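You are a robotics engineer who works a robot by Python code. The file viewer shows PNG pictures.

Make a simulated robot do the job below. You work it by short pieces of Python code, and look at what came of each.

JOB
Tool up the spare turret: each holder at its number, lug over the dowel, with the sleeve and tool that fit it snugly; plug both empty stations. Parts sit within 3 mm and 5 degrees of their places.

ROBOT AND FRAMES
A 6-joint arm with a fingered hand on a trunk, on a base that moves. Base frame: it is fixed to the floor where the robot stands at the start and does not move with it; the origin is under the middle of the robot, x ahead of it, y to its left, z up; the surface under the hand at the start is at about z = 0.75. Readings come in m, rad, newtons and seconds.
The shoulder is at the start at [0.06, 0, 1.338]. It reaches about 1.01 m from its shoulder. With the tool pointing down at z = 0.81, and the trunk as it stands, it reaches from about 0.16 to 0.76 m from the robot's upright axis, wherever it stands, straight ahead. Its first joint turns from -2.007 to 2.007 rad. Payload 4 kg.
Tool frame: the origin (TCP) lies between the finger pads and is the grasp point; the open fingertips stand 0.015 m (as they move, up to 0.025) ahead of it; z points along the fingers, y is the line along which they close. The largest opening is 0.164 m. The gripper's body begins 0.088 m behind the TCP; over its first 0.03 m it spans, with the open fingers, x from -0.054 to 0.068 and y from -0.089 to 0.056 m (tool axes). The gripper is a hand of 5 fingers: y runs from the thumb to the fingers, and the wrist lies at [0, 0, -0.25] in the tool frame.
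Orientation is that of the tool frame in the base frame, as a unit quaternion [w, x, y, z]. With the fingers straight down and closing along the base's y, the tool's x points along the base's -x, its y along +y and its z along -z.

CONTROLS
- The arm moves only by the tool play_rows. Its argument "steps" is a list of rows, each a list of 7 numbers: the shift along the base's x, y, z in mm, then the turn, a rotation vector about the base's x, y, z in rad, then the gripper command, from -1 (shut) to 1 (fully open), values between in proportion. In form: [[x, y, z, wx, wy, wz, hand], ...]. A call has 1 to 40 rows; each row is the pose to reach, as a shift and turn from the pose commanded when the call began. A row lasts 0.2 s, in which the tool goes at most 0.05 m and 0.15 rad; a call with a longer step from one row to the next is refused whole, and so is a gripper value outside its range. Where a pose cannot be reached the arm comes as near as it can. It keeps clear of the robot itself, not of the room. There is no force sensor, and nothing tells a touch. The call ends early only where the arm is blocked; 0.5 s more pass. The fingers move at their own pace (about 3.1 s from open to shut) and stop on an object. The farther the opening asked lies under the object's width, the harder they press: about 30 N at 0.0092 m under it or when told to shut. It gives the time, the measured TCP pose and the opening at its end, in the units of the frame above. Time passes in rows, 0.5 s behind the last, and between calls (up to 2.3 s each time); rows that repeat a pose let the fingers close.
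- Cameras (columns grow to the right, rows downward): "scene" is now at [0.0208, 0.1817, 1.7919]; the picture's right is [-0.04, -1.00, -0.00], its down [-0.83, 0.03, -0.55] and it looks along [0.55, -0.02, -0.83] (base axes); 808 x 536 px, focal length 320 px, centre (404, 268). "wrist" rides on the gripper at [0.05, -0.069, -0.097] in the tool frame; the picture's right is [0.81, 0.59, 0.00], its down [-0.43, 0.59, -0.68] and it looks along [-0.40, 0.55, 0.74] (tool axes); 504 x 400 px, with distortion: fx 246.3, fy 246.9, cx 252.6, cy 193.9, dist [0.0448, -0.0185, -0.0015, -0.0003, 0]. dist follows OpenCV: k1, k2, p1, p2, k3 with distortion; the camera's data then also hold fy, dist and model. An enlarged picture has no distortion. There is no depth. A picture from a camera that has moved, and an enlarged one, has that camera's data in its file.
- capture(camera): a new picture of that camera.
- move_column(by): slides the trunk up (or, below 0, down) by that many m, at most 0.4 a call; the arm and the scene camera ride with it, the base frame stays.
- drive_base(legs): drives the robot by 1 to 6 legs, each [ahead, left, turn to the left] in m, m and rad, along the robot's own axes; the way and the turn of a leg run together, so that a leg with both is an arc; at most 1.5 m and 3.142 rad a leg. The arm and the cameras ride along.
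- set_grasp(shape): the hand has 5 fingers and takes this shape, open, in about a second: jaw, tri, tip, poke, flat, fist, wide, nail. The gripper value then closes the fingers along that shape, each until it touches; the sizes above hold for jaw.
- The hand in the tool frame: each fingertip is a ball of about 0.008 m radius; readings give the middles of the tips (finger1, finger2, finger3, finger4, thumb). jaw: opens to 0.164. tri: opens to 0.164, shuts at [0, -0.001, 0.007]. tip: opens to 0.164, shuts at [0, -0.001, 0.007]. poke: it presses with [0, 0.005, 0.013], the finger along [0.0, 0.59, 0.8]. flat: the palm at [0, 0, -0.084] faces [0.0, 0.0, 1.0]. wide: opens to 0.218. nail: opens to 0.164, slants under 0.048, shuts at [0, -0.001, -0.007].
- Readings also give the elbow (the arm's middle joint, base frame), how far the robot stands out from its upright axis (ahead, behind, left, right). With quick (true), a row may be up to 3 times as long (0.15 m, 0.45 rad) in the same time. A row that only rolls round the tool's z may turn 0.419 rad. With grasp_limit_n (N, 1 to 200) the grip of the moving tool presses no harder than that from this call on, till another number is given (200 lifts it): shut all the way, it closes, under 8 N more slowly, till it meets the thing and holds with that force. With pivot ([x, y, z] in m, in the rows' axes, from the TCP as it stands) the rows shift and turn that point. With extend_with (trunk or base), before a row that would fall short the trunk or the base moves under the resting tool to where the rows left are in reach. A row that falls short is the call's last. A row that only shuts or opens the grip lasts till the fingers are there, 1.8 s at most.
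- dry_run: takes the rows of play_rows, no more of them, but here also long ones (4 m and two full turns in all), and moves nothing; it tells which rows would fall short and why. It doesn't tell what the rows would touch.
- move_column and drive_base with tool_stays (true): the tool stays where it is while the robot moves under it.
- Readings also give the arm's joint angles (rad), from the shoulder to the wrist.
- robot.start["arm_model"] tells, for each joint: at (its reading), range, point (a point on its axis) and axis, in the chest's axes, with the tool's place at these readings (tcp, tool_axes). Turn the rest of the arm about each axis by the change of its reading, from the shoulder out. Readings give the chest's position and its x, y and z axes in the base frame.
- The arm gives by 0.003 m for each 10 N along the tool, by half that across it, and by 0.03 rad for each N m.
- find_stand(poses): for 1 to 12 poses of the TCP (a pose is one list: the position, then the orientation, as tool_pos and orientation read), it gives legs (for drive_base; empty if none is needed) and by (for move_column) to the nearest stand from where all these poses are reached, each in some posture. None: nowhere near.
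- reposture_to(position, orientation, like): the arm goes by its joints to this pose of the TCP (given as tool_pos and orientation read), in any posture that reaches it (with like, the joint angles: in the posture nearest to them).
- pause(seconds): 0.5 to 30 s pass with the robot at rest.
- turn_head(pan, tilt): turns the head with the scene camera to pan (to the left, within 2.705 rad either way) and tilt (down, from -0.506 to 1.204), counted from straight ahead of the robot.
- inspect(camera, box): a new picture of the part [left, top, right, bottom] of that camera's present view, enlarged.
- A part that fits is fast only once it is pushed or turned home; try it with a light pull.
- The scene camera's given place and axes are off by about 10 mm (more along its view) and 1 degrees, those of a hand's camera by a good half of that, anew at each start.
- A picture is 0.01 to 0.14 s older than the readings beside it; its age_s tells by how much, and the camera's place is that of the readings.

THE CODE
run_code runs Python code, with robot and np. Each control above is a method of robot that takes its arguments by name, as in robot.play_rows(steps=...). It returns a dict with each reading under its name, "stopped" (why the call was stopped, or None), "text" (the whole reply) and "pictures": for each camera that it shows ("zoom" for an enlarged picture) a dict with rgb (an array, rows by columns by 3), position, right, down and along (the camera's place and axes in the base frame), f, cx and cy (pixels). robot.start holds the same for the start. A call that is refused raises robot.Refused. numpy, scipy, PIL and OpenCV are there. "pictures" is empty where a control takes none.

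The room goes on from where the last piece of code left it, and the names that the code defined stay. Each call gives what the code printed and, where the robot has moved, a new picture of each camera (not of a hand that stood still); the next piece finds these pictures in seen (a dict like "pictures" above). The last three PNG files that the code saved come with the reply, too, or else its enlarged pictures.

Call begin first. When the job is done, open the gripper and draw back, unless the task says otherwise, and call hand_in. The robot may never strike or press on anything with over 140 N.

Request:
begin()

```text
The code runs in /workdir/runs/start0.
t: 0.0
tool_pos: [0.4045, -0.2877, 1.0191]
orientation: [0.0, 0.0, 1.0, 0.0]
finger_gap: 0.164
shape: jaw
fingertips: [[0.0848, -0.0278, 0.0071], [0.0528, 0.0734, 0.0073], [-0.0529, 0.0729, 0.0069], [-0.0846, -0.0284, 0.0067], [-0.0001, -0.0896, 0.0061]]
joint angles: [0.696, 0.585, 0.0, 2.077, 0.0, 0.48, -2.267]
elbow: [0.2348, -0.1474, 1.6086]
trunk travel left (down, up): [-0.866, 0.124]
robot x, y, heading: [0.0007, -0.0015, 0.0]
stands out: [0.502, 0.308, 0.308, 0.387]
chest position: [0.0008, 0.0005, 1.3372]
chest axes: [[1.0, 0.0, -0.0011], [0.0, 1.0, 0.0003], [0.0011, -0.0003, 1.0]]
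head pan, tilt: [-0.04, 0.984]
at 0 s; pictures: scene, wrist
```

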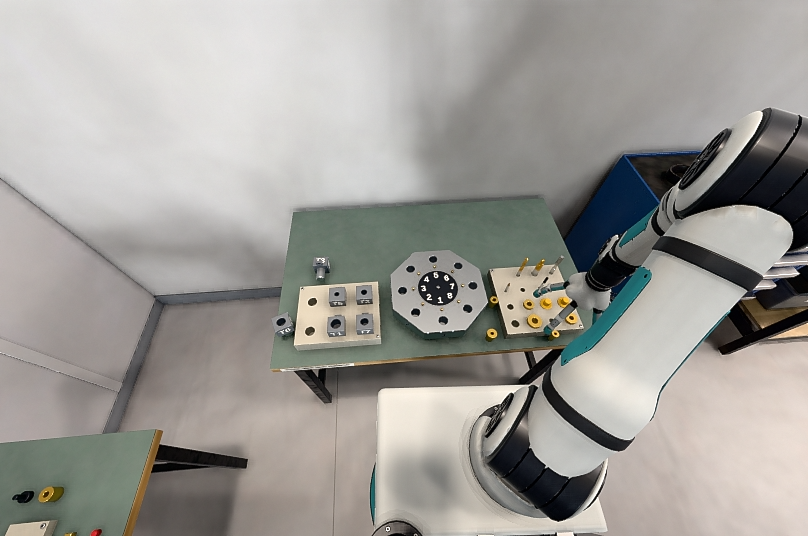

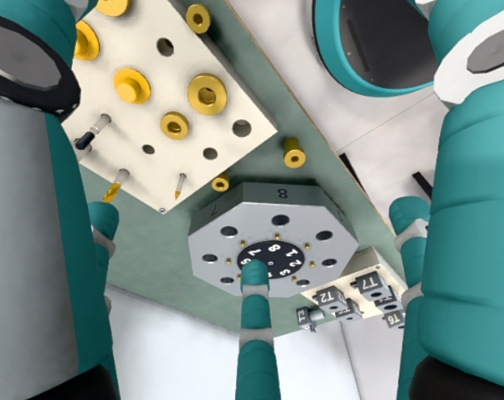

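```python
from PIL import Image
import cv2
print(robot.start.keys())
print(robot.start['arm_model'])
def save(p,name):
    Image.fromarray(np.asarray(p['rgb']).astype(np.uint8)).save(name)
for i,b in enumerate([[265,240,400,360],[380,235,505,350],[475,240,600,350]]):
    r=robot.inspect(camera='scene',box=b)
    p=r['pictures']['zoom']
    print({k:v for k,v in p.items() if k!='rgb'},p['rgb'].shape)
    save(p,f'z{i}.png')
```

```text
dict_keys(['stopped', 'text', 't', 'tool_pos', 'orientation', 'finger_gap', 'shape', 'fingertips', 'joint angles', 'elbow', 'trunk travel left (down, up)', 'robot x, y, heading', 'stands out', 'chest position', 'chest axes', 'head pan, tilt', 'pictures', 'arm_model'])
{'at': [0.69569, 0.58399, 0.0, 2.07694, -0.00017, 0.48084, -2.26648], 'range': [[-1.95477, 1.95477], [-0.31416, 2.70526], [0.0, 0.0], [0.03491, 2.56563], [-2.86234, 2.86234], [-1.41372, 1.41372], [-3.00197, 3.00197]], 'point': [[0.0587, 0.0004, -0.0996], [0.0586, 0.0004, 0.0004], [0.1033, -0.0369, 0.0887], [0.2325, -0.145, 0.2734], [0.305, -0.2055, 0.1769], [0.4029, -0.287, -0.0667], [0.4029, -0.2871, -0.1367]], 'axis': [[0.0011, -0.0003, -1.0], [0.641, 0.7676, 0.0004], [0.0, 0.0, 0.0], [0.641, 0.7676, 0.0004], [0.3559, -0.2967, -0.8862], [0.6409, 0.7676, 0.0004], [0.0011, -0.0004, -1.0]], 'slides': [False, False, False, False, False, False, False], 'tcp': [0.4031, -0.2871, -0.3167], 'tool_axes': [[-1.0, 0.0, -0.0011], [0.0, 1.0, -0.0004], [0.0011, -0.0004, -1.0]]}
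{'position': array([0.0208, 0.1817, 1.7919]), 'right': array([-3.940e-02, -9.992e-01, -3.000e-04]), 'down': array([-0.8333,  0.0331, -0.5518]), 'along': array([ 0.5514, -0.0215, -0.834 ]), 'f': 1430.3, 'cx': 723.4, 'cy': 125.1, 'age_s': 0.036} (536, 808, 3)
{'position': array([0.0208, 0.1817, 1.7919]), 'right': array([-3.940e-02, -9.992e-01, -3.000e-04]), 'down': array([-0.8333,  0.0331, -0.5518]), 'along': array([ 0.5514, -0.0215, -0.834 ]), 'f': 1492.5, 'cx': 224.6, 'cy': 153.8, 'age_s': 0.036} (536, 808, 3)
{'position': array([0.0208, 0.1817, 1.7919]), 'right': array([-3.940e-02, -9.992e-01, -3.000e-04]), 'down': array([-0.8333,  0.0331, -0.5518]), 'along': array([ 0.5514, -0.0215, -0.834 ]), 'f': 1560.4, 'cx': -246.5, 'cy': 136.4, 'age_s': 0.036} (536, 808, 3)
at 0 s; pictures: z0.png, z1.png, z2.png
```

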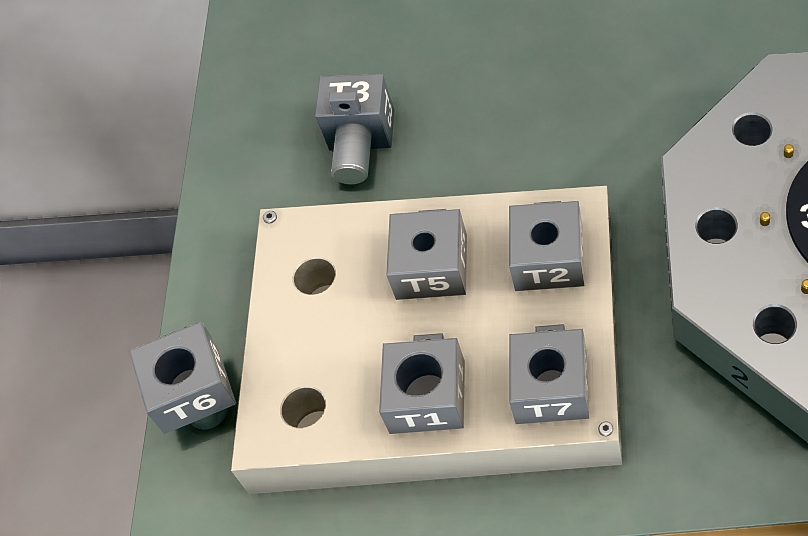

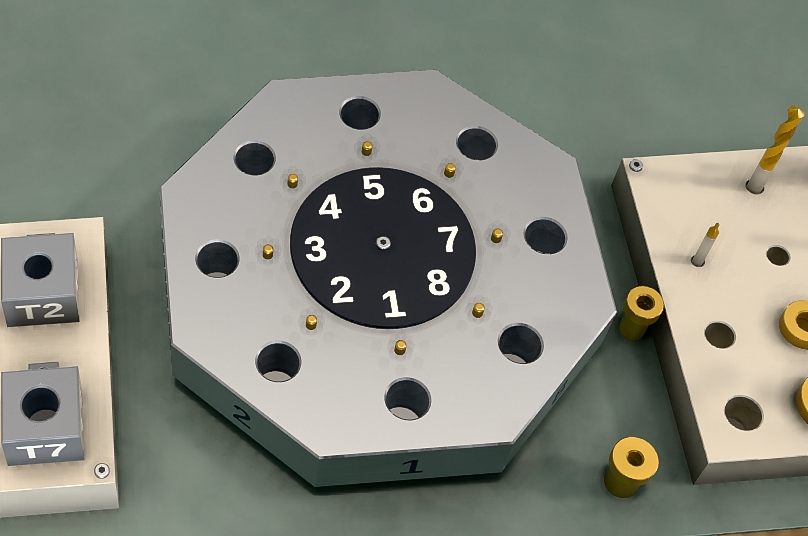

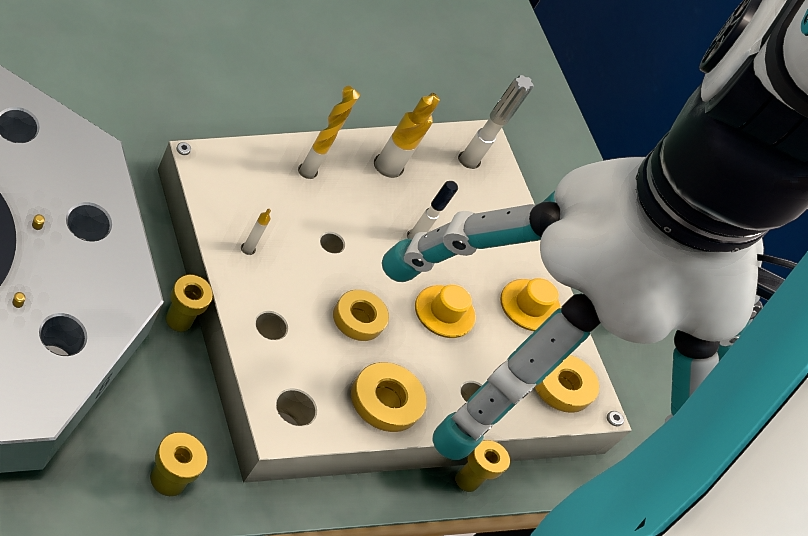

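```python
for i,b in enumerate([[0,420,170,536],[260,190,600,400]]):
    r=robot.inspect(camera='scene',box=b)
    p=r['pictures']['zoom']
    save(p,f'z{i}.png')
r=robot.inspect(camera='wrist',box=[60,0,320,230])
save(r['pictures']['zoom'],'z2.png')
print({k:v for k,v in robot.start['pictures']['wrist'].items() if k!='rgb'})
print({k:v for k,v in r['pictures']['zoom'].items() if k!='rgb'})
```

```text
{'position': array([ 0.3551, -0.358 ,  1.1158]), 'right': array([-0.8087,  0.5882,  0.001 ]), 'down': array([0.4338, 0.5952, 0.6764]), 'along': array([ 0.3973,  0.5475, -0.7365]), 'f': 246.3, 'cx': 252.6, 'cy': 193.9, 'fy': 246.9, 'dist': array([ 0.0448, -0.0185, -0.0015, -0.0003,  0.    ]), 'model': 'radial', 'age_s': 0.04}
{'position': array([ 0.3551, -0.358 ,  1.1158]), 'right': array([-0.8087,  0.5882,  0.001 ]), 'down': array([0.4338, 0.5952, 0.6764]), 'along': array([ 0.3973,  0.5475, -0.7365]), 'f': 433.7, 'cx': 358.9, 'cy': 332.1, 'age_s': 0.04}
at 0 s; pictures: z0.png, z1.png, z2.png
```

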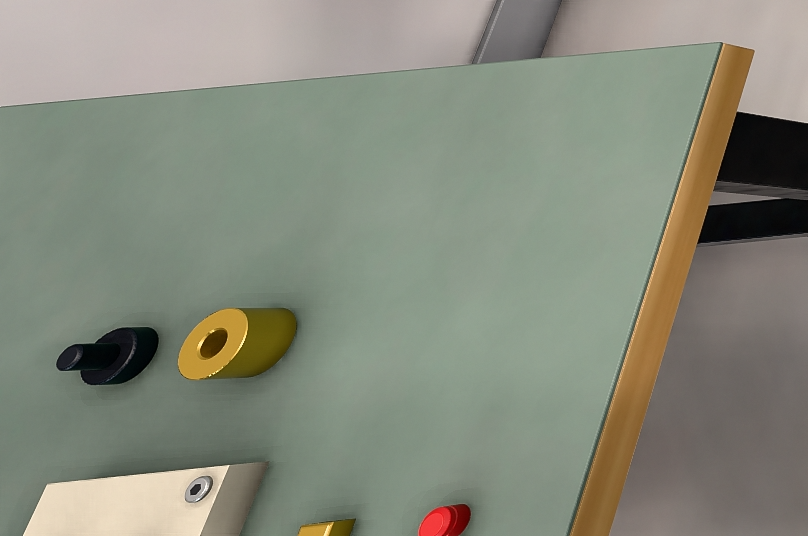

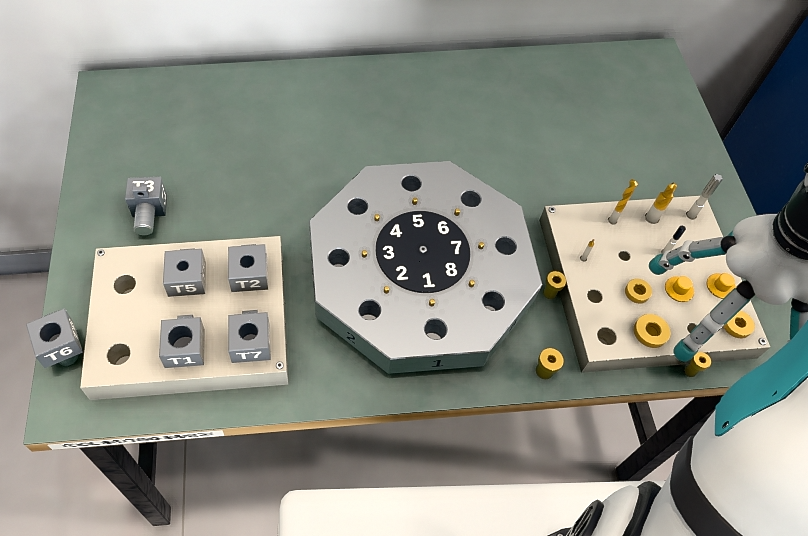

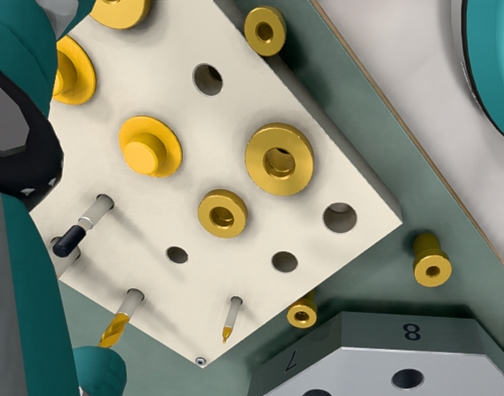

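```python
r=robot.turn_head(pan=1.5,tilt=0.95)
p=robot.capture(camera='scene')['pictures']['scene']; save(p,'z0.png')
print({k:v for k,v in p.items() if k!='rgb'})
r=robot.turn_head(pan=-1.2,tilt=0.8)
p=robot.capture(camera='scene')['pictures']['scene']; save(p,'z1.png')
print(r['text'])
r=robot.turn_head(pan=1.5,tilt=0.95)
```

```text
{'position': array([-0.0521,  0.2663,  1.795 ]), 'right': array([ 0.9973, -0.0733, -0.0011]), 'down': array([-0.0602, -0.8098, -0.5836]), 'along': array([ 0.0419,  0.5821, -0.812 ]), 'f': 320.2, 'cx': 404.0, 'cy': 268.0, 'age_s': 0.04}
t: 4.8
tool_pos: [0.4046, -0.2881, 1.0193]
orientation: [0.0, 0.0, 1.0, 0.0]
finger_gap: 0.164
shape: jaw
fingertips: [[0.0848, -0.0278, 0.0071], [0.0528, 0.0734, 0.0073], [-0.0529, 0.0729, 0.0069], [-0.0846, -0.0284, 0.0067], [-0.0001, -0.0896, 0.0061]]
joint angles: [0.696, 0.585, 0.0, 2.075, -0.002, 0.483, -2.265]
elbow: [0.2346, -0.1449, 1.6107]
trunk travel left (down, up): [-0.866, 0.124]
robot x, y, heading: [0.0007, -0.0015, 0.0]
stands out: [0.502, 0.308, 0.308, 0.387]
chest position: [0.0008, 0.0004, 1.3372]
chest axes: [[1.0, 0.0, -0.0011], [0.0, 1.0, 0.0004], [0.0011, -0.0004, 1.0]]
head pan, tilt: [-1.201, 0.799]
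at 8 s; pictures: scene, wrist, z0.png, z1.png
```

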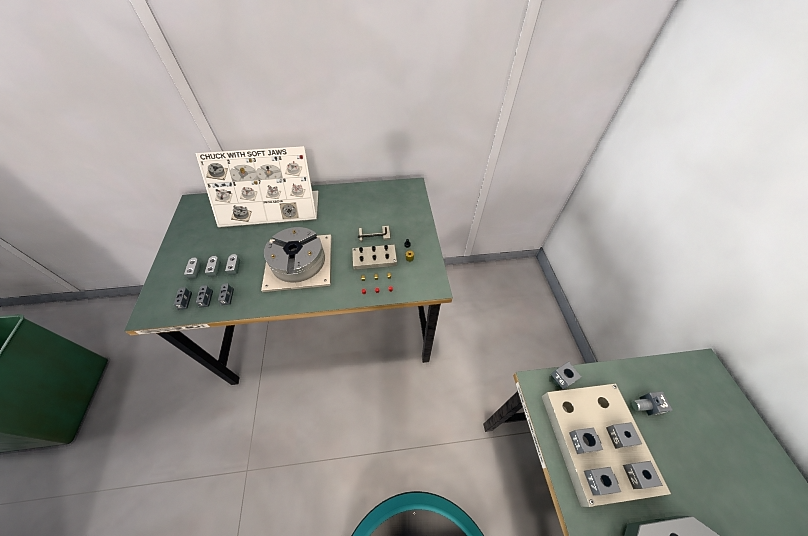

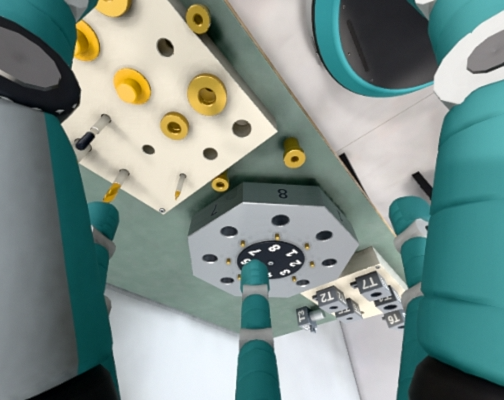

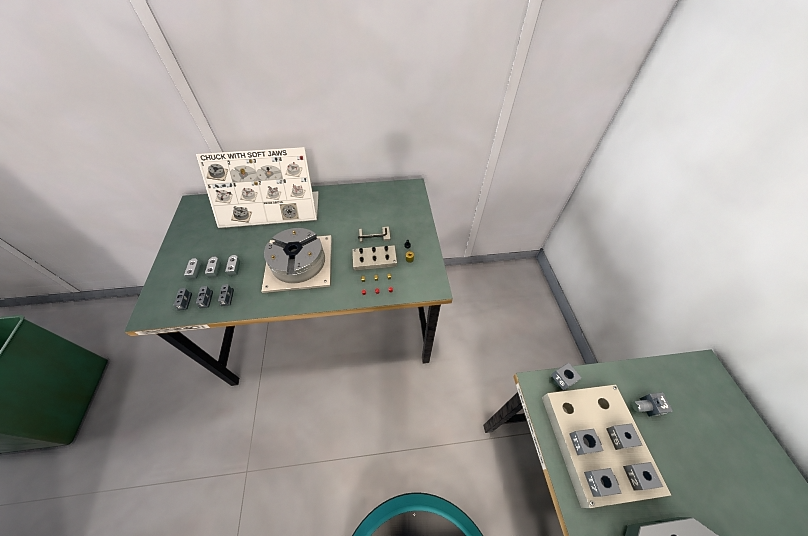

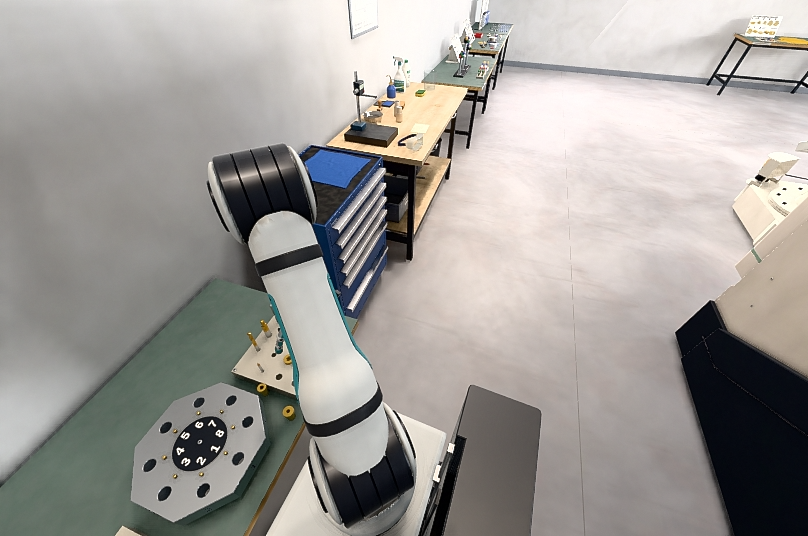

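```python
from scipy.spatial.transform import Rotation as Rot, Slerp
import time, pickle
np.set_printoptions(precision=4,suppress=True,linewidth=150)
def q2R(q): return Rot.from_quat([q[1],q[2],q[3],q[0]]).as_matrix()
def R2q(R):
    q=Rot.from_matrix(R).as_quat(); return [q[3],q[0],q[1],q[2]]
R0=q2R([0,0,1,0])
def Rz(a): return Rot.from_euler('z',a,degrees=True).as_matrix()
def Rx(a): return Rot.from_euler('x',a,degrees=True).as_matrix()
def Ry(a): return Rot.from_euler('y',a,degrees=True).as_matrix()
class S: pass
S.p=np.array([0.4045,-0.2877,1.0191]); S.R=R0.copy(); S.g=1.0; S.last=None
def mkrows(way,vs=0.04,ws=0.13,hold=0):
    rows=[];p0=S.p.copy();Ra=S.R.copy();g0=S.g
    for (p,R,g) in way:
        p=p0 if p is None else np.array(p,float); R=Ra if R is None else R; g=g0 if g is None else g
        rv=Rot.from_matrix(R@Ra.T).as_rotvec()
        n=max(1,int(np.ceil(max(np.linalg.norm(p-p0)/vs,np.linalg.norm(rv)/ws)-1e-9)))
        for i in range(1,n+1):
            rows.append((p0+(p-p0)*i/n,Rot.from_rotvec(rv*i/n).as_matrix()@Ra,g))
        p0,Ra,g0=p,R,g
    rows+= [rows[-1]]*hold
    return rows
def rel(rows):
    return [[float(v) for v in list((p-S.p)*1000)+list(Rot.from_matrix(R@S.R.T).as_rotvec())+[g]] for p,R,g in rows]
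def play(rows,**kw):
    r=None
    while rows:
        ch=rows[:40]; rows=rows[40:]
        r=robot.play_rows(steps=rel(ch),**kw)
        S.last=r
        if r['stopped']:
            print('STOPPED',r['stopped'],r['text'])
            S.p=np.array(r['tool_pos']);S.R=q2R(r['orientation']);S.g=ch[-1][2]
            S.stopped=True
            return r
        S.stopped=False
        S.p,S.R,S.g=ch[-1][0].copy(),ch[-1][1].copy(),ch[-1][2]
    return r
def go(p=None,R=None,g=None,vs=0.04,ws=0.13,hold=1,**kw):
    return play(mkrows([(p,R,g)],vs,ws,hold),**kw)
def st(r=None):
    r=r or S.last
    e=Rot.from_matrix(q2R(r['orientation'])@S.R.T).as_rotvec()
    print('t',r['t'],'pos',r['tool_pos'],'err mm',(np.array(r['tool_pos'])-S.p)*1000,'rot deg',np.degrees(e),'gap',r['finger_gap'],'q',r['joint angles'])
def dry(way):
    r=robot.dry_run(steps=rel([(np.array(p,float),R,S.g) for p,R in way])); print(r['text'])
robot.turn_head(pan=-0.3,tilt=1.0)
r=go([0.25,-0.55,1.1]); print(r['text']); print(r.keys(), r['pictures'].keys())
```

```text
t: 12.7
tool_pos: [0.2502, -0.5472, 1.1034]
orientation: [0.0, 0.0, 1.0, 0.001]
finger_gap: 0.164
shape: jaw
fingertips: [[0.0848, -0.0278, 0.0071], [0.0528, 0.0734, 0.0073], [-0.0529, 0.0729, 0.0069], [-0.0846, -0.0284, 0.0067], [-0.0001, -0.0896, 0.0061]]
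joint angles: [1.234, 0.665, 0.0, 1.625, -0.002, 0.852, -2.805]
elbow: [0.1423, -0.2344, 1.5904]
joints allow a turn about the tool's z of: [5.76, -0.175]
trunk travel left (down, up): [-0.866, 0.124]
robot x, y, heading: [0.0007, -0.0015, 0.0]
stands out: [0.348, 0.308, 0.308, 0.646]
chest position: [-0.0, -0.0021, 1.3379]
chest axes: [[1.0, 0.0, -0.0004], [0.0, 1.0, 0.0012], [0.0004, -0.0012, 1.0]]
head pan, tilt: [-0.3, 1.0]
dict_keys(['stopped', 'text', 't', 'tool_pos', 'orientation', 'finger_gap', 'shape', 'fingertips', 'joint angles', 'elbow', "joints allow a turn about the tool's z of", 'trunk travel left (down, up)', 'robot x, y, heading', 'stands out', 'chest position', 'chest axes', 'head pan, tilt', 'pictures']) dict_keys([])
at 13 s; pictures: scene, wrist
```

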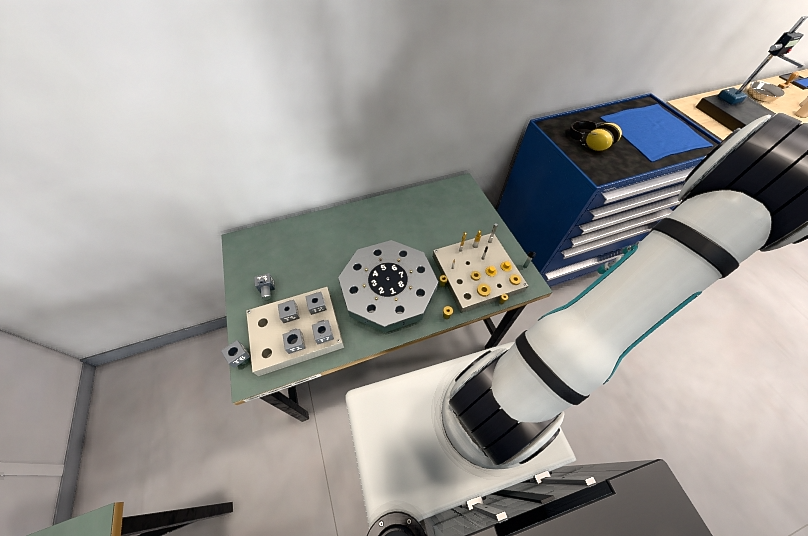

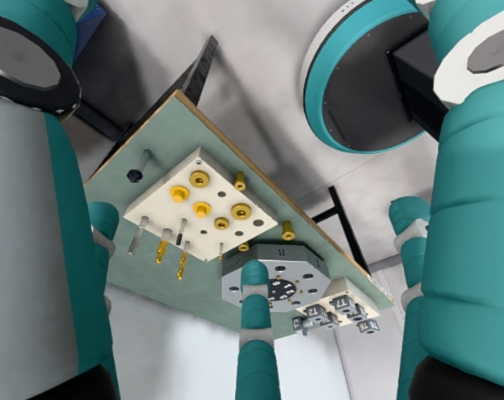

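```python
def zoom(cam,box,name=None):
    p=robot.inspect(camera=cam,box=[int(v) for v in box])['pictures']['zoom']
    if name: save(p,name)
    return p
a=zoom('scene',[420,215,555,325],'z0.png')
b=zoom('wrist',[110,130,310,290],'z1.png')
def ray(p,uv):
    u,v=uv
    if 'dist' in p:
        K=np.array([[p['f'],0,p['cx']],[0,p['fy'],p['cy']],[0,0,1]])
        x,y=cv2.undistortPoints(np.array([[[u,v]]],float),K,np.array(p['dist']))[0,0]
    else: x,y=(u-p['cx'])/p['f'],(v-p['cy'])/p['f']
    d=x*np.array(p['right'])+y*np.array(p['down'])+np.array(p['along'])
    return np.array(p['position']),d/np.linalg.norm(d)
def onz(p,uv,z):
    o,d=ray(p,uv); return o+d*(z-o[2])/d[2]
sc=seen['scene']
for n,uv in dict(tl=(222,235),tr=(469,173),bl=(233,403),br=(551,291),tool=(524,266),T3=(265,285)).items(): print(n,onz(sc,uv,0.75))
print(onz(sc,(389,279),0.80))
```

```text
tl [1.0297 0.6349 0.75  ]
tr [ 1.0727 -0.4905  0.75  ]
bl [0.3403 0.605  0.75  ]
br [ 0.3945 -0.5238  0.75  ]
tool [ 0.5224 -0.4825  0.75  ]
T3 [0.7336 0.4821 0.75  ]
[0.5921 0.0389 0.8   ]
at 13 s; pictures: z0.png, z1.png
```

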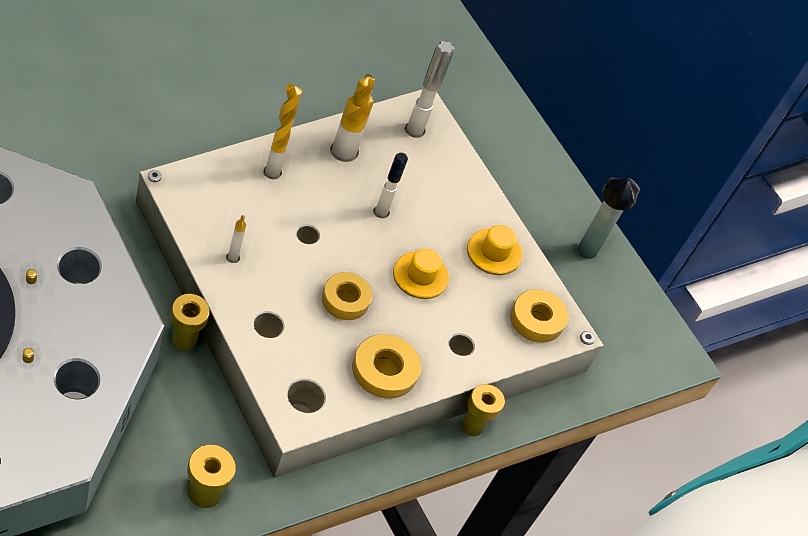

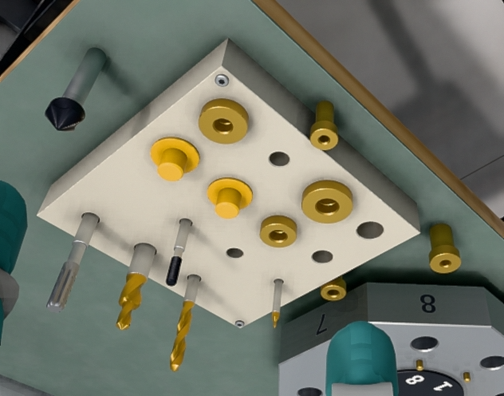

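```python
import datetime; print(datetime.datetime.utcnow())
go([0.42,-0.3,1.1])
for sh in ['tip','nail','tri']:
    r=robot.set_grasp(shape=sh); S.g=1
    print(sh,r['finger_gap'],r['fingertips'])
    for g in [0,-0.4,-0.7,-1]:
        r=go(g=g,hold=3); print(g,r['t'],r['finger_gap'],r['fingertips'])
        if g==-0.7: save(robot.capture(camera='wrist')['pictures']['wrist'],f'{sh}.png')
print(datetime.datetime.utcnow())
```

```text
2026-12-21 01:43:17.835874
tip 0.164 [[0.108, -0.0348, -0.0072], [0.0528, 0.0734, 0.0073], [-0.0529, 0.0729, 0.0069], [-0.1084, -0.0346, -0.0064], [-0.0001, -0.0896, 0.0061]]
0 19.1 0.0815 [[0.1119, -0.0365, -0.0101], [0.0281, 0.0405, 0.0058], [-0.0281, 0.0408, 0.0065], [-0.1119, -0.0363, -0.0098], [0.0001, -0.0489, 0.0072]]
-0.4 21.1 0.0486 [[0.1138, -0.0373, -0.011], [0.0193, 0.0259, 0.007], [-0.019, 0.0265, 0.0071], [-0.1127, -0.0371, -0.011], [0.0002, -0.0326, 0.007]]
-0.7 22.9 0.0238 [[0.1138, -0.0373, -0.011], [0.0105, 0.0158, 0.0057], [-0.0101, 0.0159, 0.0065], [-0.1127, -0.0371, -0.011], [0.0002, -0.0203, 0.0076]]
-1 25.0 0.0001 [[0.0989, -0.0318, -0.0008], [0.0055, 0.0047, 0.0081], [-0.0063, 0.0044, 0.0098], [-0.0987, -0.0322, 0.0001], [-0.0002, -0.0027, 0.0059]]
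nail 0.1546 [[0.1113, -0.0357, -0.0084], [0.0518, 0.071, 0.008], [-0.0508, 0.0683, 0.0088], [-0.1098, -0.0368, -0.0077], [-0.0001, -0.0834, 0.0079]]
0 28.5 0.0827 [[0.1135, -0.0377, -0.0117], [0.0285, 0.0398, 0.006], [-0.0273, 0.0402, 0.0055], [-0.1127, -0.037, -0.0113], [-0.0001, -0.0491, 0.0068]]
-0.4 30.6 0.0492 [[0.1098, -0.0361, -0.0089], [0.0192, 0.0253, -0.007], [-0.0195, 0.0253, -0.0075], [-0.1113, -0.0365, -0.0091], [0.0002, -0.0316, -0.0066]]
-0.7 32.6 0.0244 [[0.1101, -0.0362, -0.0079], [0.012, 0.0155, -0.0069], [-0.0121, 0.0155, -0.0078], [-0.1109, -0.0367, -0.0099], [-0.0002, -0.0198, -0.0074]]
-1 34.7 0.0002 [[0.0993, -0.0318, 0.0014], [0.0052, 0.0037, -0.0072], [-0.0059, 0.0041, -0.0069], [-0.0991, -0.0329, 0.0], [0.0004, -0.0053, -0.008]]
tri 0.1553 [[0.1102, -0.0358, -0.0083], [0.0501, 0.0679, 0.0079], [-0.0503, 0.0688, 0.0074], [-0.1122, -0.0374, -0.0102], [-0.0001, -0.0835, 0.0088]]
0 38.2 0.0811 [[0.1128, -0.037, -0.011], [0.0271, 0.0398, 0.0066], [-0.0277, 0.0394, 0.007], [-0.1129, -0.037, -0.0106], [0.0004, -0.0491, 0.0068]]
-0.4 40.4 0.0486 [[0.1128, -0.037, -0.011], [0.0185, 0.026, 0.007], [-0.0194, 0.026, 0.0072], [-0.111, -0.0355, -0.0097], [0.0002, -0.0322, 0.007]]
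-0.7 42.3 0.0237 [[0.1109, -0.0354, -0.0088], [0.011, 0.0157, 0.0069], [-0.012, 0.0158, 0.0057], [-0.1121, -0.0358, -0.0112], [-0.0005, -0.0209, 0.0073]]
-1 44.4 0.0003 [[0.099, -0.0325, -0.0004], [0.005, 0.0031, 0.0098], [-0.005, 0.0041, 0.0081], [-0.0987, -0.0317, 0.0003], [-0.0003, -0.0035, 0.0053]]
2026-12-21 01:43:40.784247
at 44 s; pictures: scene, wrist, tip.png, nail.png, tri.png
```

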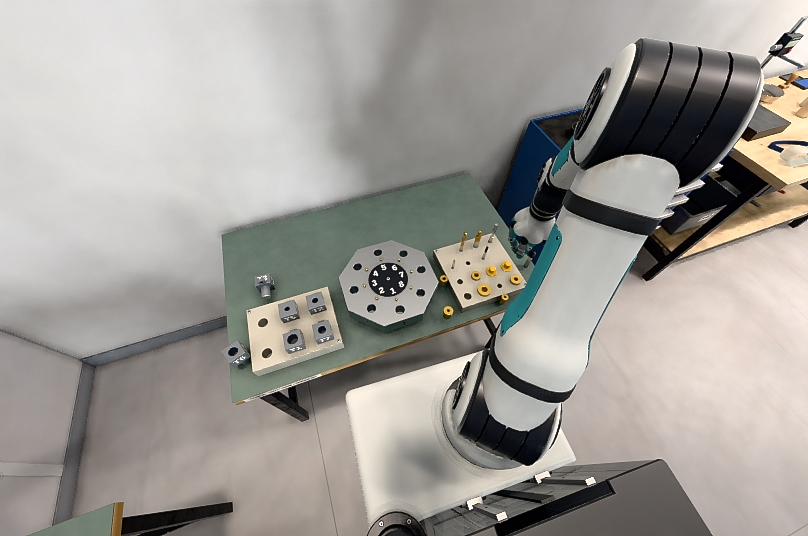

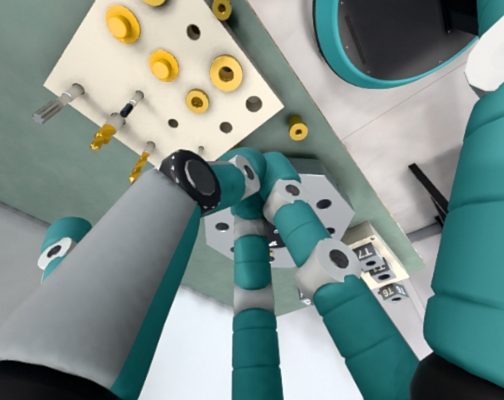

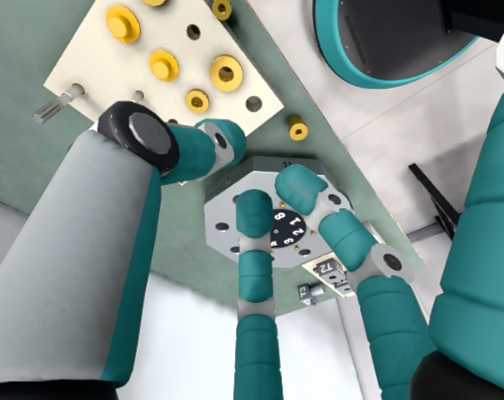

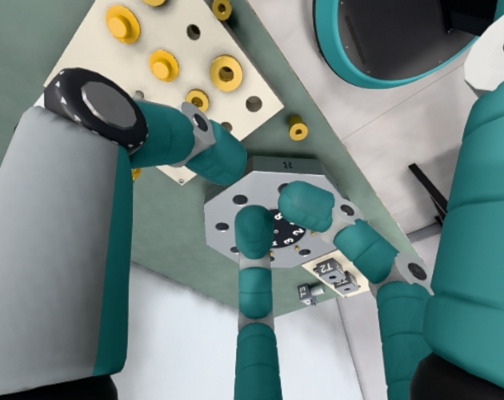

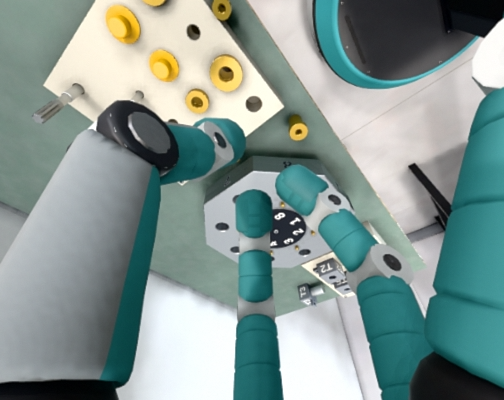

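```python
def Rpsi(psi): return Rz(psi)@R0
CAMP=np.array([0.05,-0.069,-0.097])
def mosaic(cam,box,scale):
    # stitched pinhole picture of box (in the plain picture's px) at about the given scale
    W,H=(504,400) if cam=='wrist' else (808,536)
    f0=246.3 if cam=='wrist' else 320.2
    c0=(252.6,193.9) if cam=='wrist' else (404,268)
    l,t,r_,b=box; l=max(l,0);t=max(t,0);r_=min(r_,W);b=min(b,H)
    tw,th=int(W/scale),int(H/scale)
    nx=max(1,int(np.ceil((r_-l-tw)/(tw-4)))+1); ny=max(1,int(np.ceil((b-t-th)/(th-4)))+1)
    xs=np.linspace(l,r_-tw,nx) if nx>1 else [np.clip((l+r_-tw)/2,0,W-tw)]
    ys=np.linspace(t,b-th,ny) if ny>1 else [np.clip((t+b-th)/2,0,H-th)]
    tiles=[zoom(cam,[int(x),int(y),int(x)+tw,int(y)+th]) for y in ys for x in xs]
    if len(tiles)==1: out=dict(tiles[0]); out['rgb']=np.asarray(out['rgb'])
    else:
        F=f0*scale
        x0=min(-p['cx']/p['f'] for p in tiles);x1=max((W-p['cx'])/p['f'] for p in tiles)
        y0=min(-p['cy']/p['f'] for p in tiles);y1=max((H-p['cy'])/p['f'] for p in tiles)
        cx,cy=-x0*F,-y0*F; w,h=int((x1-x0)*F),int((y1-y0)*F)
        acc=np.zeros((h,w,3),np.float32);ws=np.zeros((h,w),np.float32)
        wt=np.minimum.outer(np.minimum(np.arange(H),np.arange(H)[::-1]),np.minimum(np.arange(W),np.arange(W)[::-1])).astype(np.float32).clip(0,10)
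        for p in tiles:
            s=F/p['f']; M=np.array([[s,0,cx-s*p['cx']],[0,s,cy-s*p['cy']]])
            ww=cv2.warpAffine(wt,M,(w,h)); acc+=cv2.warpAffine(np.asarray(p['rgb']).astype(np.float32),M,(w,h),flags=cv2.INTER_CUBIC)*ww[...,None]; ws+=ww
        out=dict(tiles[0]); out.update(rgb=(acc/np.maximum(ws,1e-6)[...,None]).clip(0,255).astype(np.uint8),f=F,cx=cx,cy=cy)
    out['cam']=cam
    return out
def settle(t=0.5):
    S.last=robot.pause(seconds=t); return S.last
robot.set_grasp(shape='wide'); S.g=1
ALONG=np.array([-0.3973,0.5475,0.7365])
def lookpose(tgt,R,d):
    return np.array(tgt)-R@ALONG*d-R@CAMP
TC=np.array([0.592,0.04,0.80])
R=Rpsi(-60); p=lookpose(TC,R,0.31); print(p)
go(p,R); st(); settle(); st(); settle(); st()
t=time.time(); m=mosaic('wrist',[60,30,450,360],3); print(time.time()-t,m['rgb'].shape); save(m,'z0.png')
print({k:v for k,v in m.items() if k!='rgb'}); settle(); st(); print(S.last['text'])
```

```text
[0.4682 0.053  0.9313]
t 48.7 pos [0.4694, 0.0538, 0.9313] err mm [ 1.2119  0.8015 -0.015 ] rot deg [-0.0992  0.0573 -0.0015] gap 0.2172 q [-0.129, 0.764, 0.0, 2.129, -0.009, 0.244, -0.389]
t 49.2 pos [0.4685, 0.0527, 0.9331] err mm [ 0.3119 -0.2985  1.785 ] rot deg [-0.2139 -0.1412  0.2544] gap 0.2172 q [-0.129, 0.764, 0.0, 2.128, -0.009, 0.246, -0.387]
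t 49.8 pos [0.4686, 0.0526, 0.9331] err mm [ 0.4119 -0.3985  1.785 ] rot deg [-0.3131 -0.0839 -0.0015] gap 0.2172 q [-0.129, 0.764, 0.0, 2.128, -0.009, 0.246, -0.387]
10.026696920394897 (979, 1159, 3)
{'position': array([0.3823, 0.0629, 1.0273]), 'right': array([ 0.1027,  0.9947, -0.0022]), 'down': array([ 0.7301, -0.0738,  0.6794]), 'along': array([ 0.6756, -0.0714, -0.7338]), 'f': 738.9000000000001, 'cx': 572.3167390124796, 'cy': 483.2531287848204, 'age_s': 0.03, 'cam': 'wrist'}
t 50.3 pos [0.4686, 0.0526, 0.9331] err mm [ 0.4119 -0.3985  1.785 ] rot deg [-0.1566 -0.0419  0.2544] gap 0.2172 q [-0.129, 0.764, 0.0, 2.128, -0.009, 0.246, -0.387]
t: 50.3
tool_pos: [0.4686, 0.0526, 0.9331]
orientation: [0.001, 0.498, 0.867, -0.001]
finger_gap: 0.2172
shape: wide
fingertips: [[0.1121, -0.0355, -0.0109], [0.0705, 0.0955, -0.0106], [-0.0685, 0.094, -0.0101], [-0.1103, -0.0356, -0.0113], [0.0003, -0.1174, -0.0127]]
joint angles: [-0.129, 0.764, 0.0, 2.128, -0.009, 0.246, -0.387]
elbow: [0.3296, 0.0374, 1.5646]
trunk travel left (down, up): [-0.866, 0.124]
robot x, y, heading: [0.0007, -0.0015, 0.0]
stands out: [0.596, 0.308, 0.308, 0.308]
chest position: [0.0031, 0.0012, 1.3371]
chest axes: [[1.0, 0.0, -0.0015], [0.0, 1.0, -0.0011], [0.0015, 0.0011, 1.0]]
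head pan, tilt: [-0.3, 1.0]
at 50 s; pictures: scene, wrist, z0.png
```

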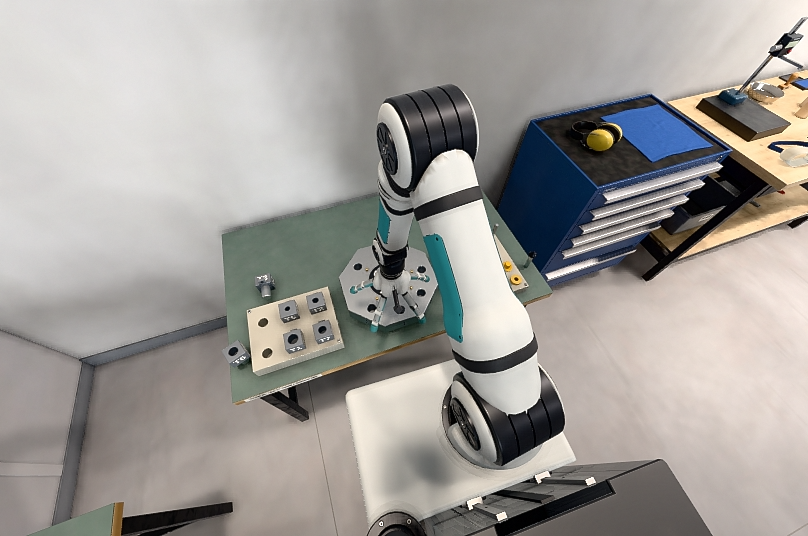

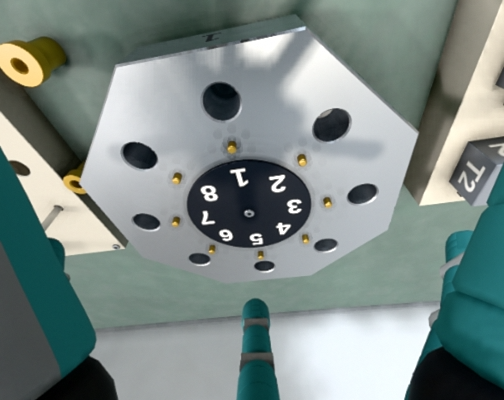

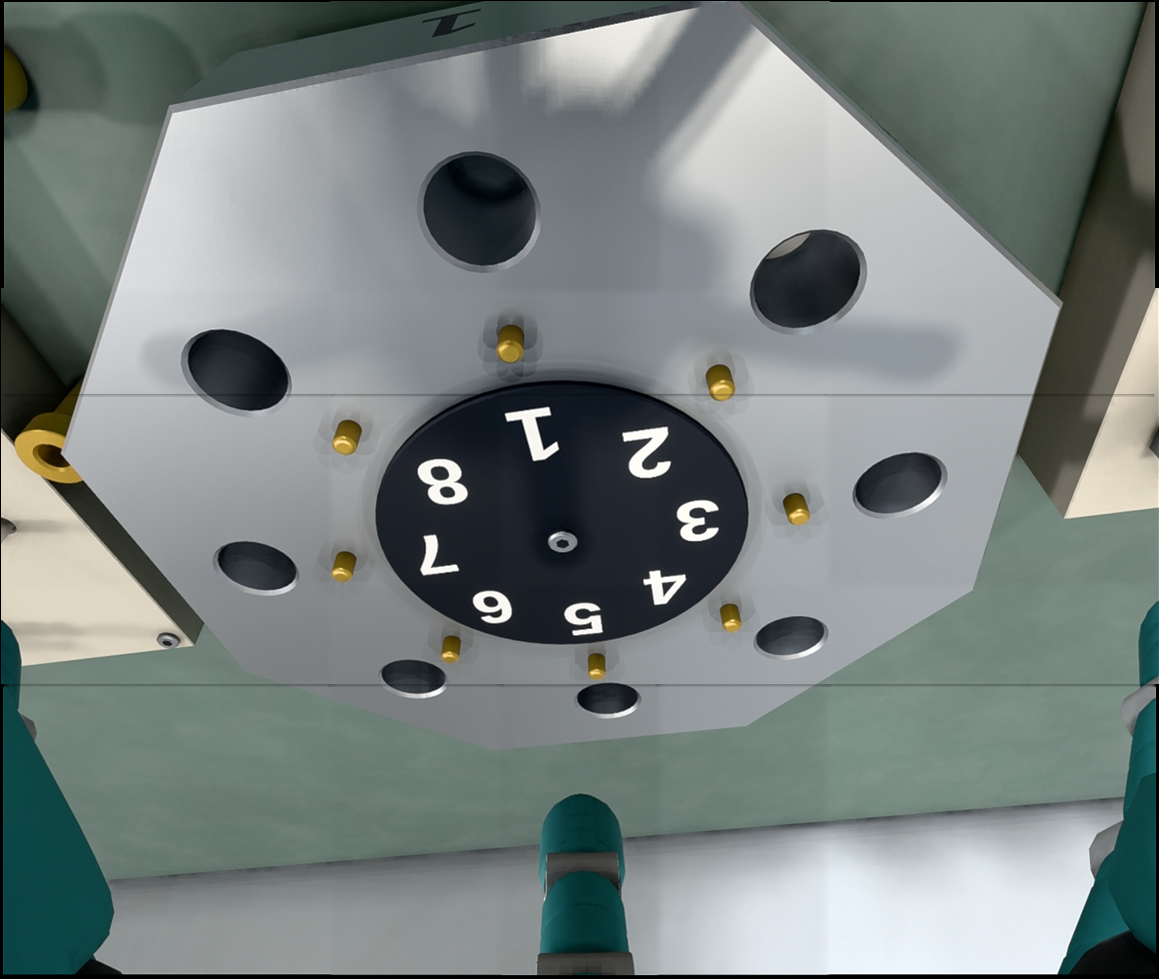

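```python
def mosaic(cam,box,scale):
    W,H=(504,400) if cam=='wrist' else (808,536)
    f0=246.3 if cam=='wrist' else 320.2
    l,t,r_,b=box; l=max(l,0);t=max(t,0);r_=min(r_,W);b=min(b,H)
    tw,th=int(W/scale),int(H/scale); ov=10 if scale<4 else 6
    nx=max(1,int(np.ceil((r_-l-tw)/(tw-ov)))+1); ny=max(1,int(np.ceil((b-t-th)/(th-ov)))+1)
    xs=np.linspace(l,r_-tw,nx) if nx>1 else [np.clip((l+r_-tw)/2,0,W-tw)]
    ys=np.linspace(t,b-th,ny) if ny>1 else [np.clip((t+b-th)/2,0,H-th)]
    tiles=[zoom(cam,[int(x),int(y),int(x)+tw,int(y)+th]) for y in ys for x in xs]
    if len(tiles)==1: out=dict(tiles[0]); out['rgb']=np.asarray(out['rgb'])
    else:
        F=f0*scale
        x0=min(-p['cx']/p['f'] for p in tiles);x1=max((W-p['cx'])/p['f'] for p in tiles)
        y0=min(-p['cy']/p['f'] for p in tiles);y1=max((H-p['cy'])/p['f'] for p in tiles)
        cx,cy=-x0*F,-y0*F; w,h=int((x1-x0)*F),int((y1-y0)*F)
        acc=np.zeros((h,w,3),np.float32);ws=np.zeros((h,w),np.float32)
        wt=(np.minimum.outer(np.minimum(np.arange(H),np.arange(H)[::-1]),np.minimum(np.arange(W),np.arange(W)[::-1])).astype(np.float32)+0.1).clip(0,10)
        for p in tiles:
            s=F/p['f']; M=np.array([[s,0,cx-s*p['cx']],[0,s,cy-s*p['cy']]])
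            ww=cv2.warpAffine(wt,M,(w,h)); acc+=cv2.warpAffine(np.asarray(p['rgb']).astype(np.float32),M,(w,h),flags=cv2.INTER_CUBIC,borderMode=cv2.BORDER_REPLICATE)*ww[...,None]; ws+=ww
        out=dict(tiles[0]); out.update(rgb=(acc/np.maximum(ws,1e-6)[...,None]).clip(0,255).astype(np.uint8),f=F,cx=cx,cy=cy)
    out['cam']=cam; out['read']={k:v for k,v in S.last.items() if k not in('text','pictures')}
    return out
cal=[]
for psi,d,tilt,off in [(-60,0.31,0,(0,0)),(0,0.31,0,(0,0)),(50,0.31,0,(0,0)),(-20,0.30,25,(0,0)),(-120,0.31,0,(0,0)),(-180,0.31,0,(0,0)),(-235,0.31,0,(0,0)),(-150,0.28,22,(0,0)),(-80,0.27,35,(0,0))]:
    R=Rpsi(psi)
    rt=R@np.array([0.8087,0.5882,0])
    R=Rot.from_rotvec(rt*np.radians(tilt)).as_matrix()@R
    p=lookpose(TC,R,d)
    print(psi,p,R@ALONG)
    if p[2]<0.92: p[2]=0.92
    if tilt: p[2]=max(p[2],0.97)
    go(p,R,ws=0.14); settle(1.0); st()
    if S.stopped: break
    cal.append(mosaic('wrist',[60,20,450,330],2.5))
def sheet(ims,name,cols=3,w=520):
    ims=[np.asarray(i['rgb'] if isinstance(i,dict) else i) for i in ims]
    ims=[cv2.resize(i,(w,int(i.shape[0]*w/i.shape[1])),interpolation=cv2.INTER_AREA) for i in ims]
    h=max(i.shape[0] for i in ims); rows=int(np.ceil(len(ims)/cols))
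    out=np.zeros((rows*h,cols*w,3),np.uint8)
    for k,i in enumerate(ims): out[k//cols*h:k//cols*h+i.shape[0],k%cols*w:k%cols*w+w]=i
    Image.fromarray(out).save(name)
sheet(cal,'z0.png')
```

```text
-60 [0.4682 0.053  0.9313] [ 0.6728 -0.0703 -0.7365]
t 51.7 pos [0.4686, 0.0526, 0.9331] err mm [ 0.4119 -0.3985  1.785 ] rot deg [-0.271  -0.2403  0.155 ] gap 0.2172 q [-0.129, 0.764, 0.0, 2.128, -0.009, 0.246, -0.387]
0 [ 0.5188 -0.0607  0.9313] [ 0.3973  0.5475 -0.7365]
t 55.2 pos [0.5193, -0.0588, 0.9328] err mm [0.463 1.925 1.485] rot deg [ 0.1146  0.1146 -0.1146] gap 0.2172 q [0.131, 0.824, 0.0, 1.965, 0.009, 0.353, -1.707]
50 [ 0.6221 -0.0808  0.9313] [-0.164   0.6563 -0.7365]
t 58.3 pos [0.6223, -0.0801, 0.9319] err mm [0.1684 0.6909 0.585 ] rot deg [-0.0969  0.2077  0.0546] gap 0.2172 q [0.143, 0.981, 0.0, 1.588, 0.0, 0.574, -2.588]
-20 [0.547  0.0096 0.9621] [ 0.2499  0.1693 -0.9534]
t 61.7 pos [0.5478, 0.009, 0.9725] err mm [ 0.8046 -0.5912  2.5   ] rot deg [-0.2578 -0.0854 -0.2367] gap 0.2172 q [-0.119, 0.962, 0.0, 1.566, -0.23, 1.019, -0.939]
-120 [0.5414 0.1537 0.9313] [ 0.2755 -0.6178 -0.7365]
t 66.2 pos [0.5403, 0.1541, 0.9327] err mm [-1.0511  0.3765  1.385 ] rot deg [-0.2559 -0.0154  0.1581] gap 0.2172 q [-0.311, 0.876, 0.0, 1.827, -0.007, 0.436, 0.836]
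-180 [0.6652 0.1407 0.9313] [-0.3973 -0.5475 -0.7365]
t 69.2 pos [0.6651, 0.14, 0.9314] err mm [-0.063 -0.725  0.085] rot deg [0.     0.2292 0.1146] gap 0.2172 q [-0.227, 1.084, 0.0, 1.36, 0.0, 0.702, 1.794]
-235 [0.7165 0.0378 0.9313] [-0.6764  0.0114 -0.7365]
t 72.3 pos [0.7157, 0.0383, 0.9329] err mm [-0.7737  0.4581  1.585 ] rot deg [-0.0975  0.3092  0.0755] gap 0.2172 q [-0.058, 1.168, 0.0, 1.18, -0.002, 0.798, 2.59]
-150 [0.5978 0.0954 0.9403] [-0.0362 -0.3494 -0.9363]
t 76.1 pos [0.5964, 0.0956, 0.9711] err mm [-1.3939  0.2049  1.1   ] rot deg [-0.0618  0.1852 -0.1102] gap 0.2172 q [-0.002, 0.862, 0.0, 1.766, 0.726, 0.597, 0.426]
-80 [0.5728 0.0493 0.9393] [ 0.1187 -0.0571 -0.9913]
t 79.2 pos [0.5734, 0.0499, 0.97] err mm [0.6444 0.5569 0.    ] rot deg [-0.0509  0.3526 -0.3174] gap 0.2172 q [0.023, 1.147, 0.0, 1.25, 0.255, 1.321, -0.33]
at 79 s; pictures: scene, wrist, z0.png
```

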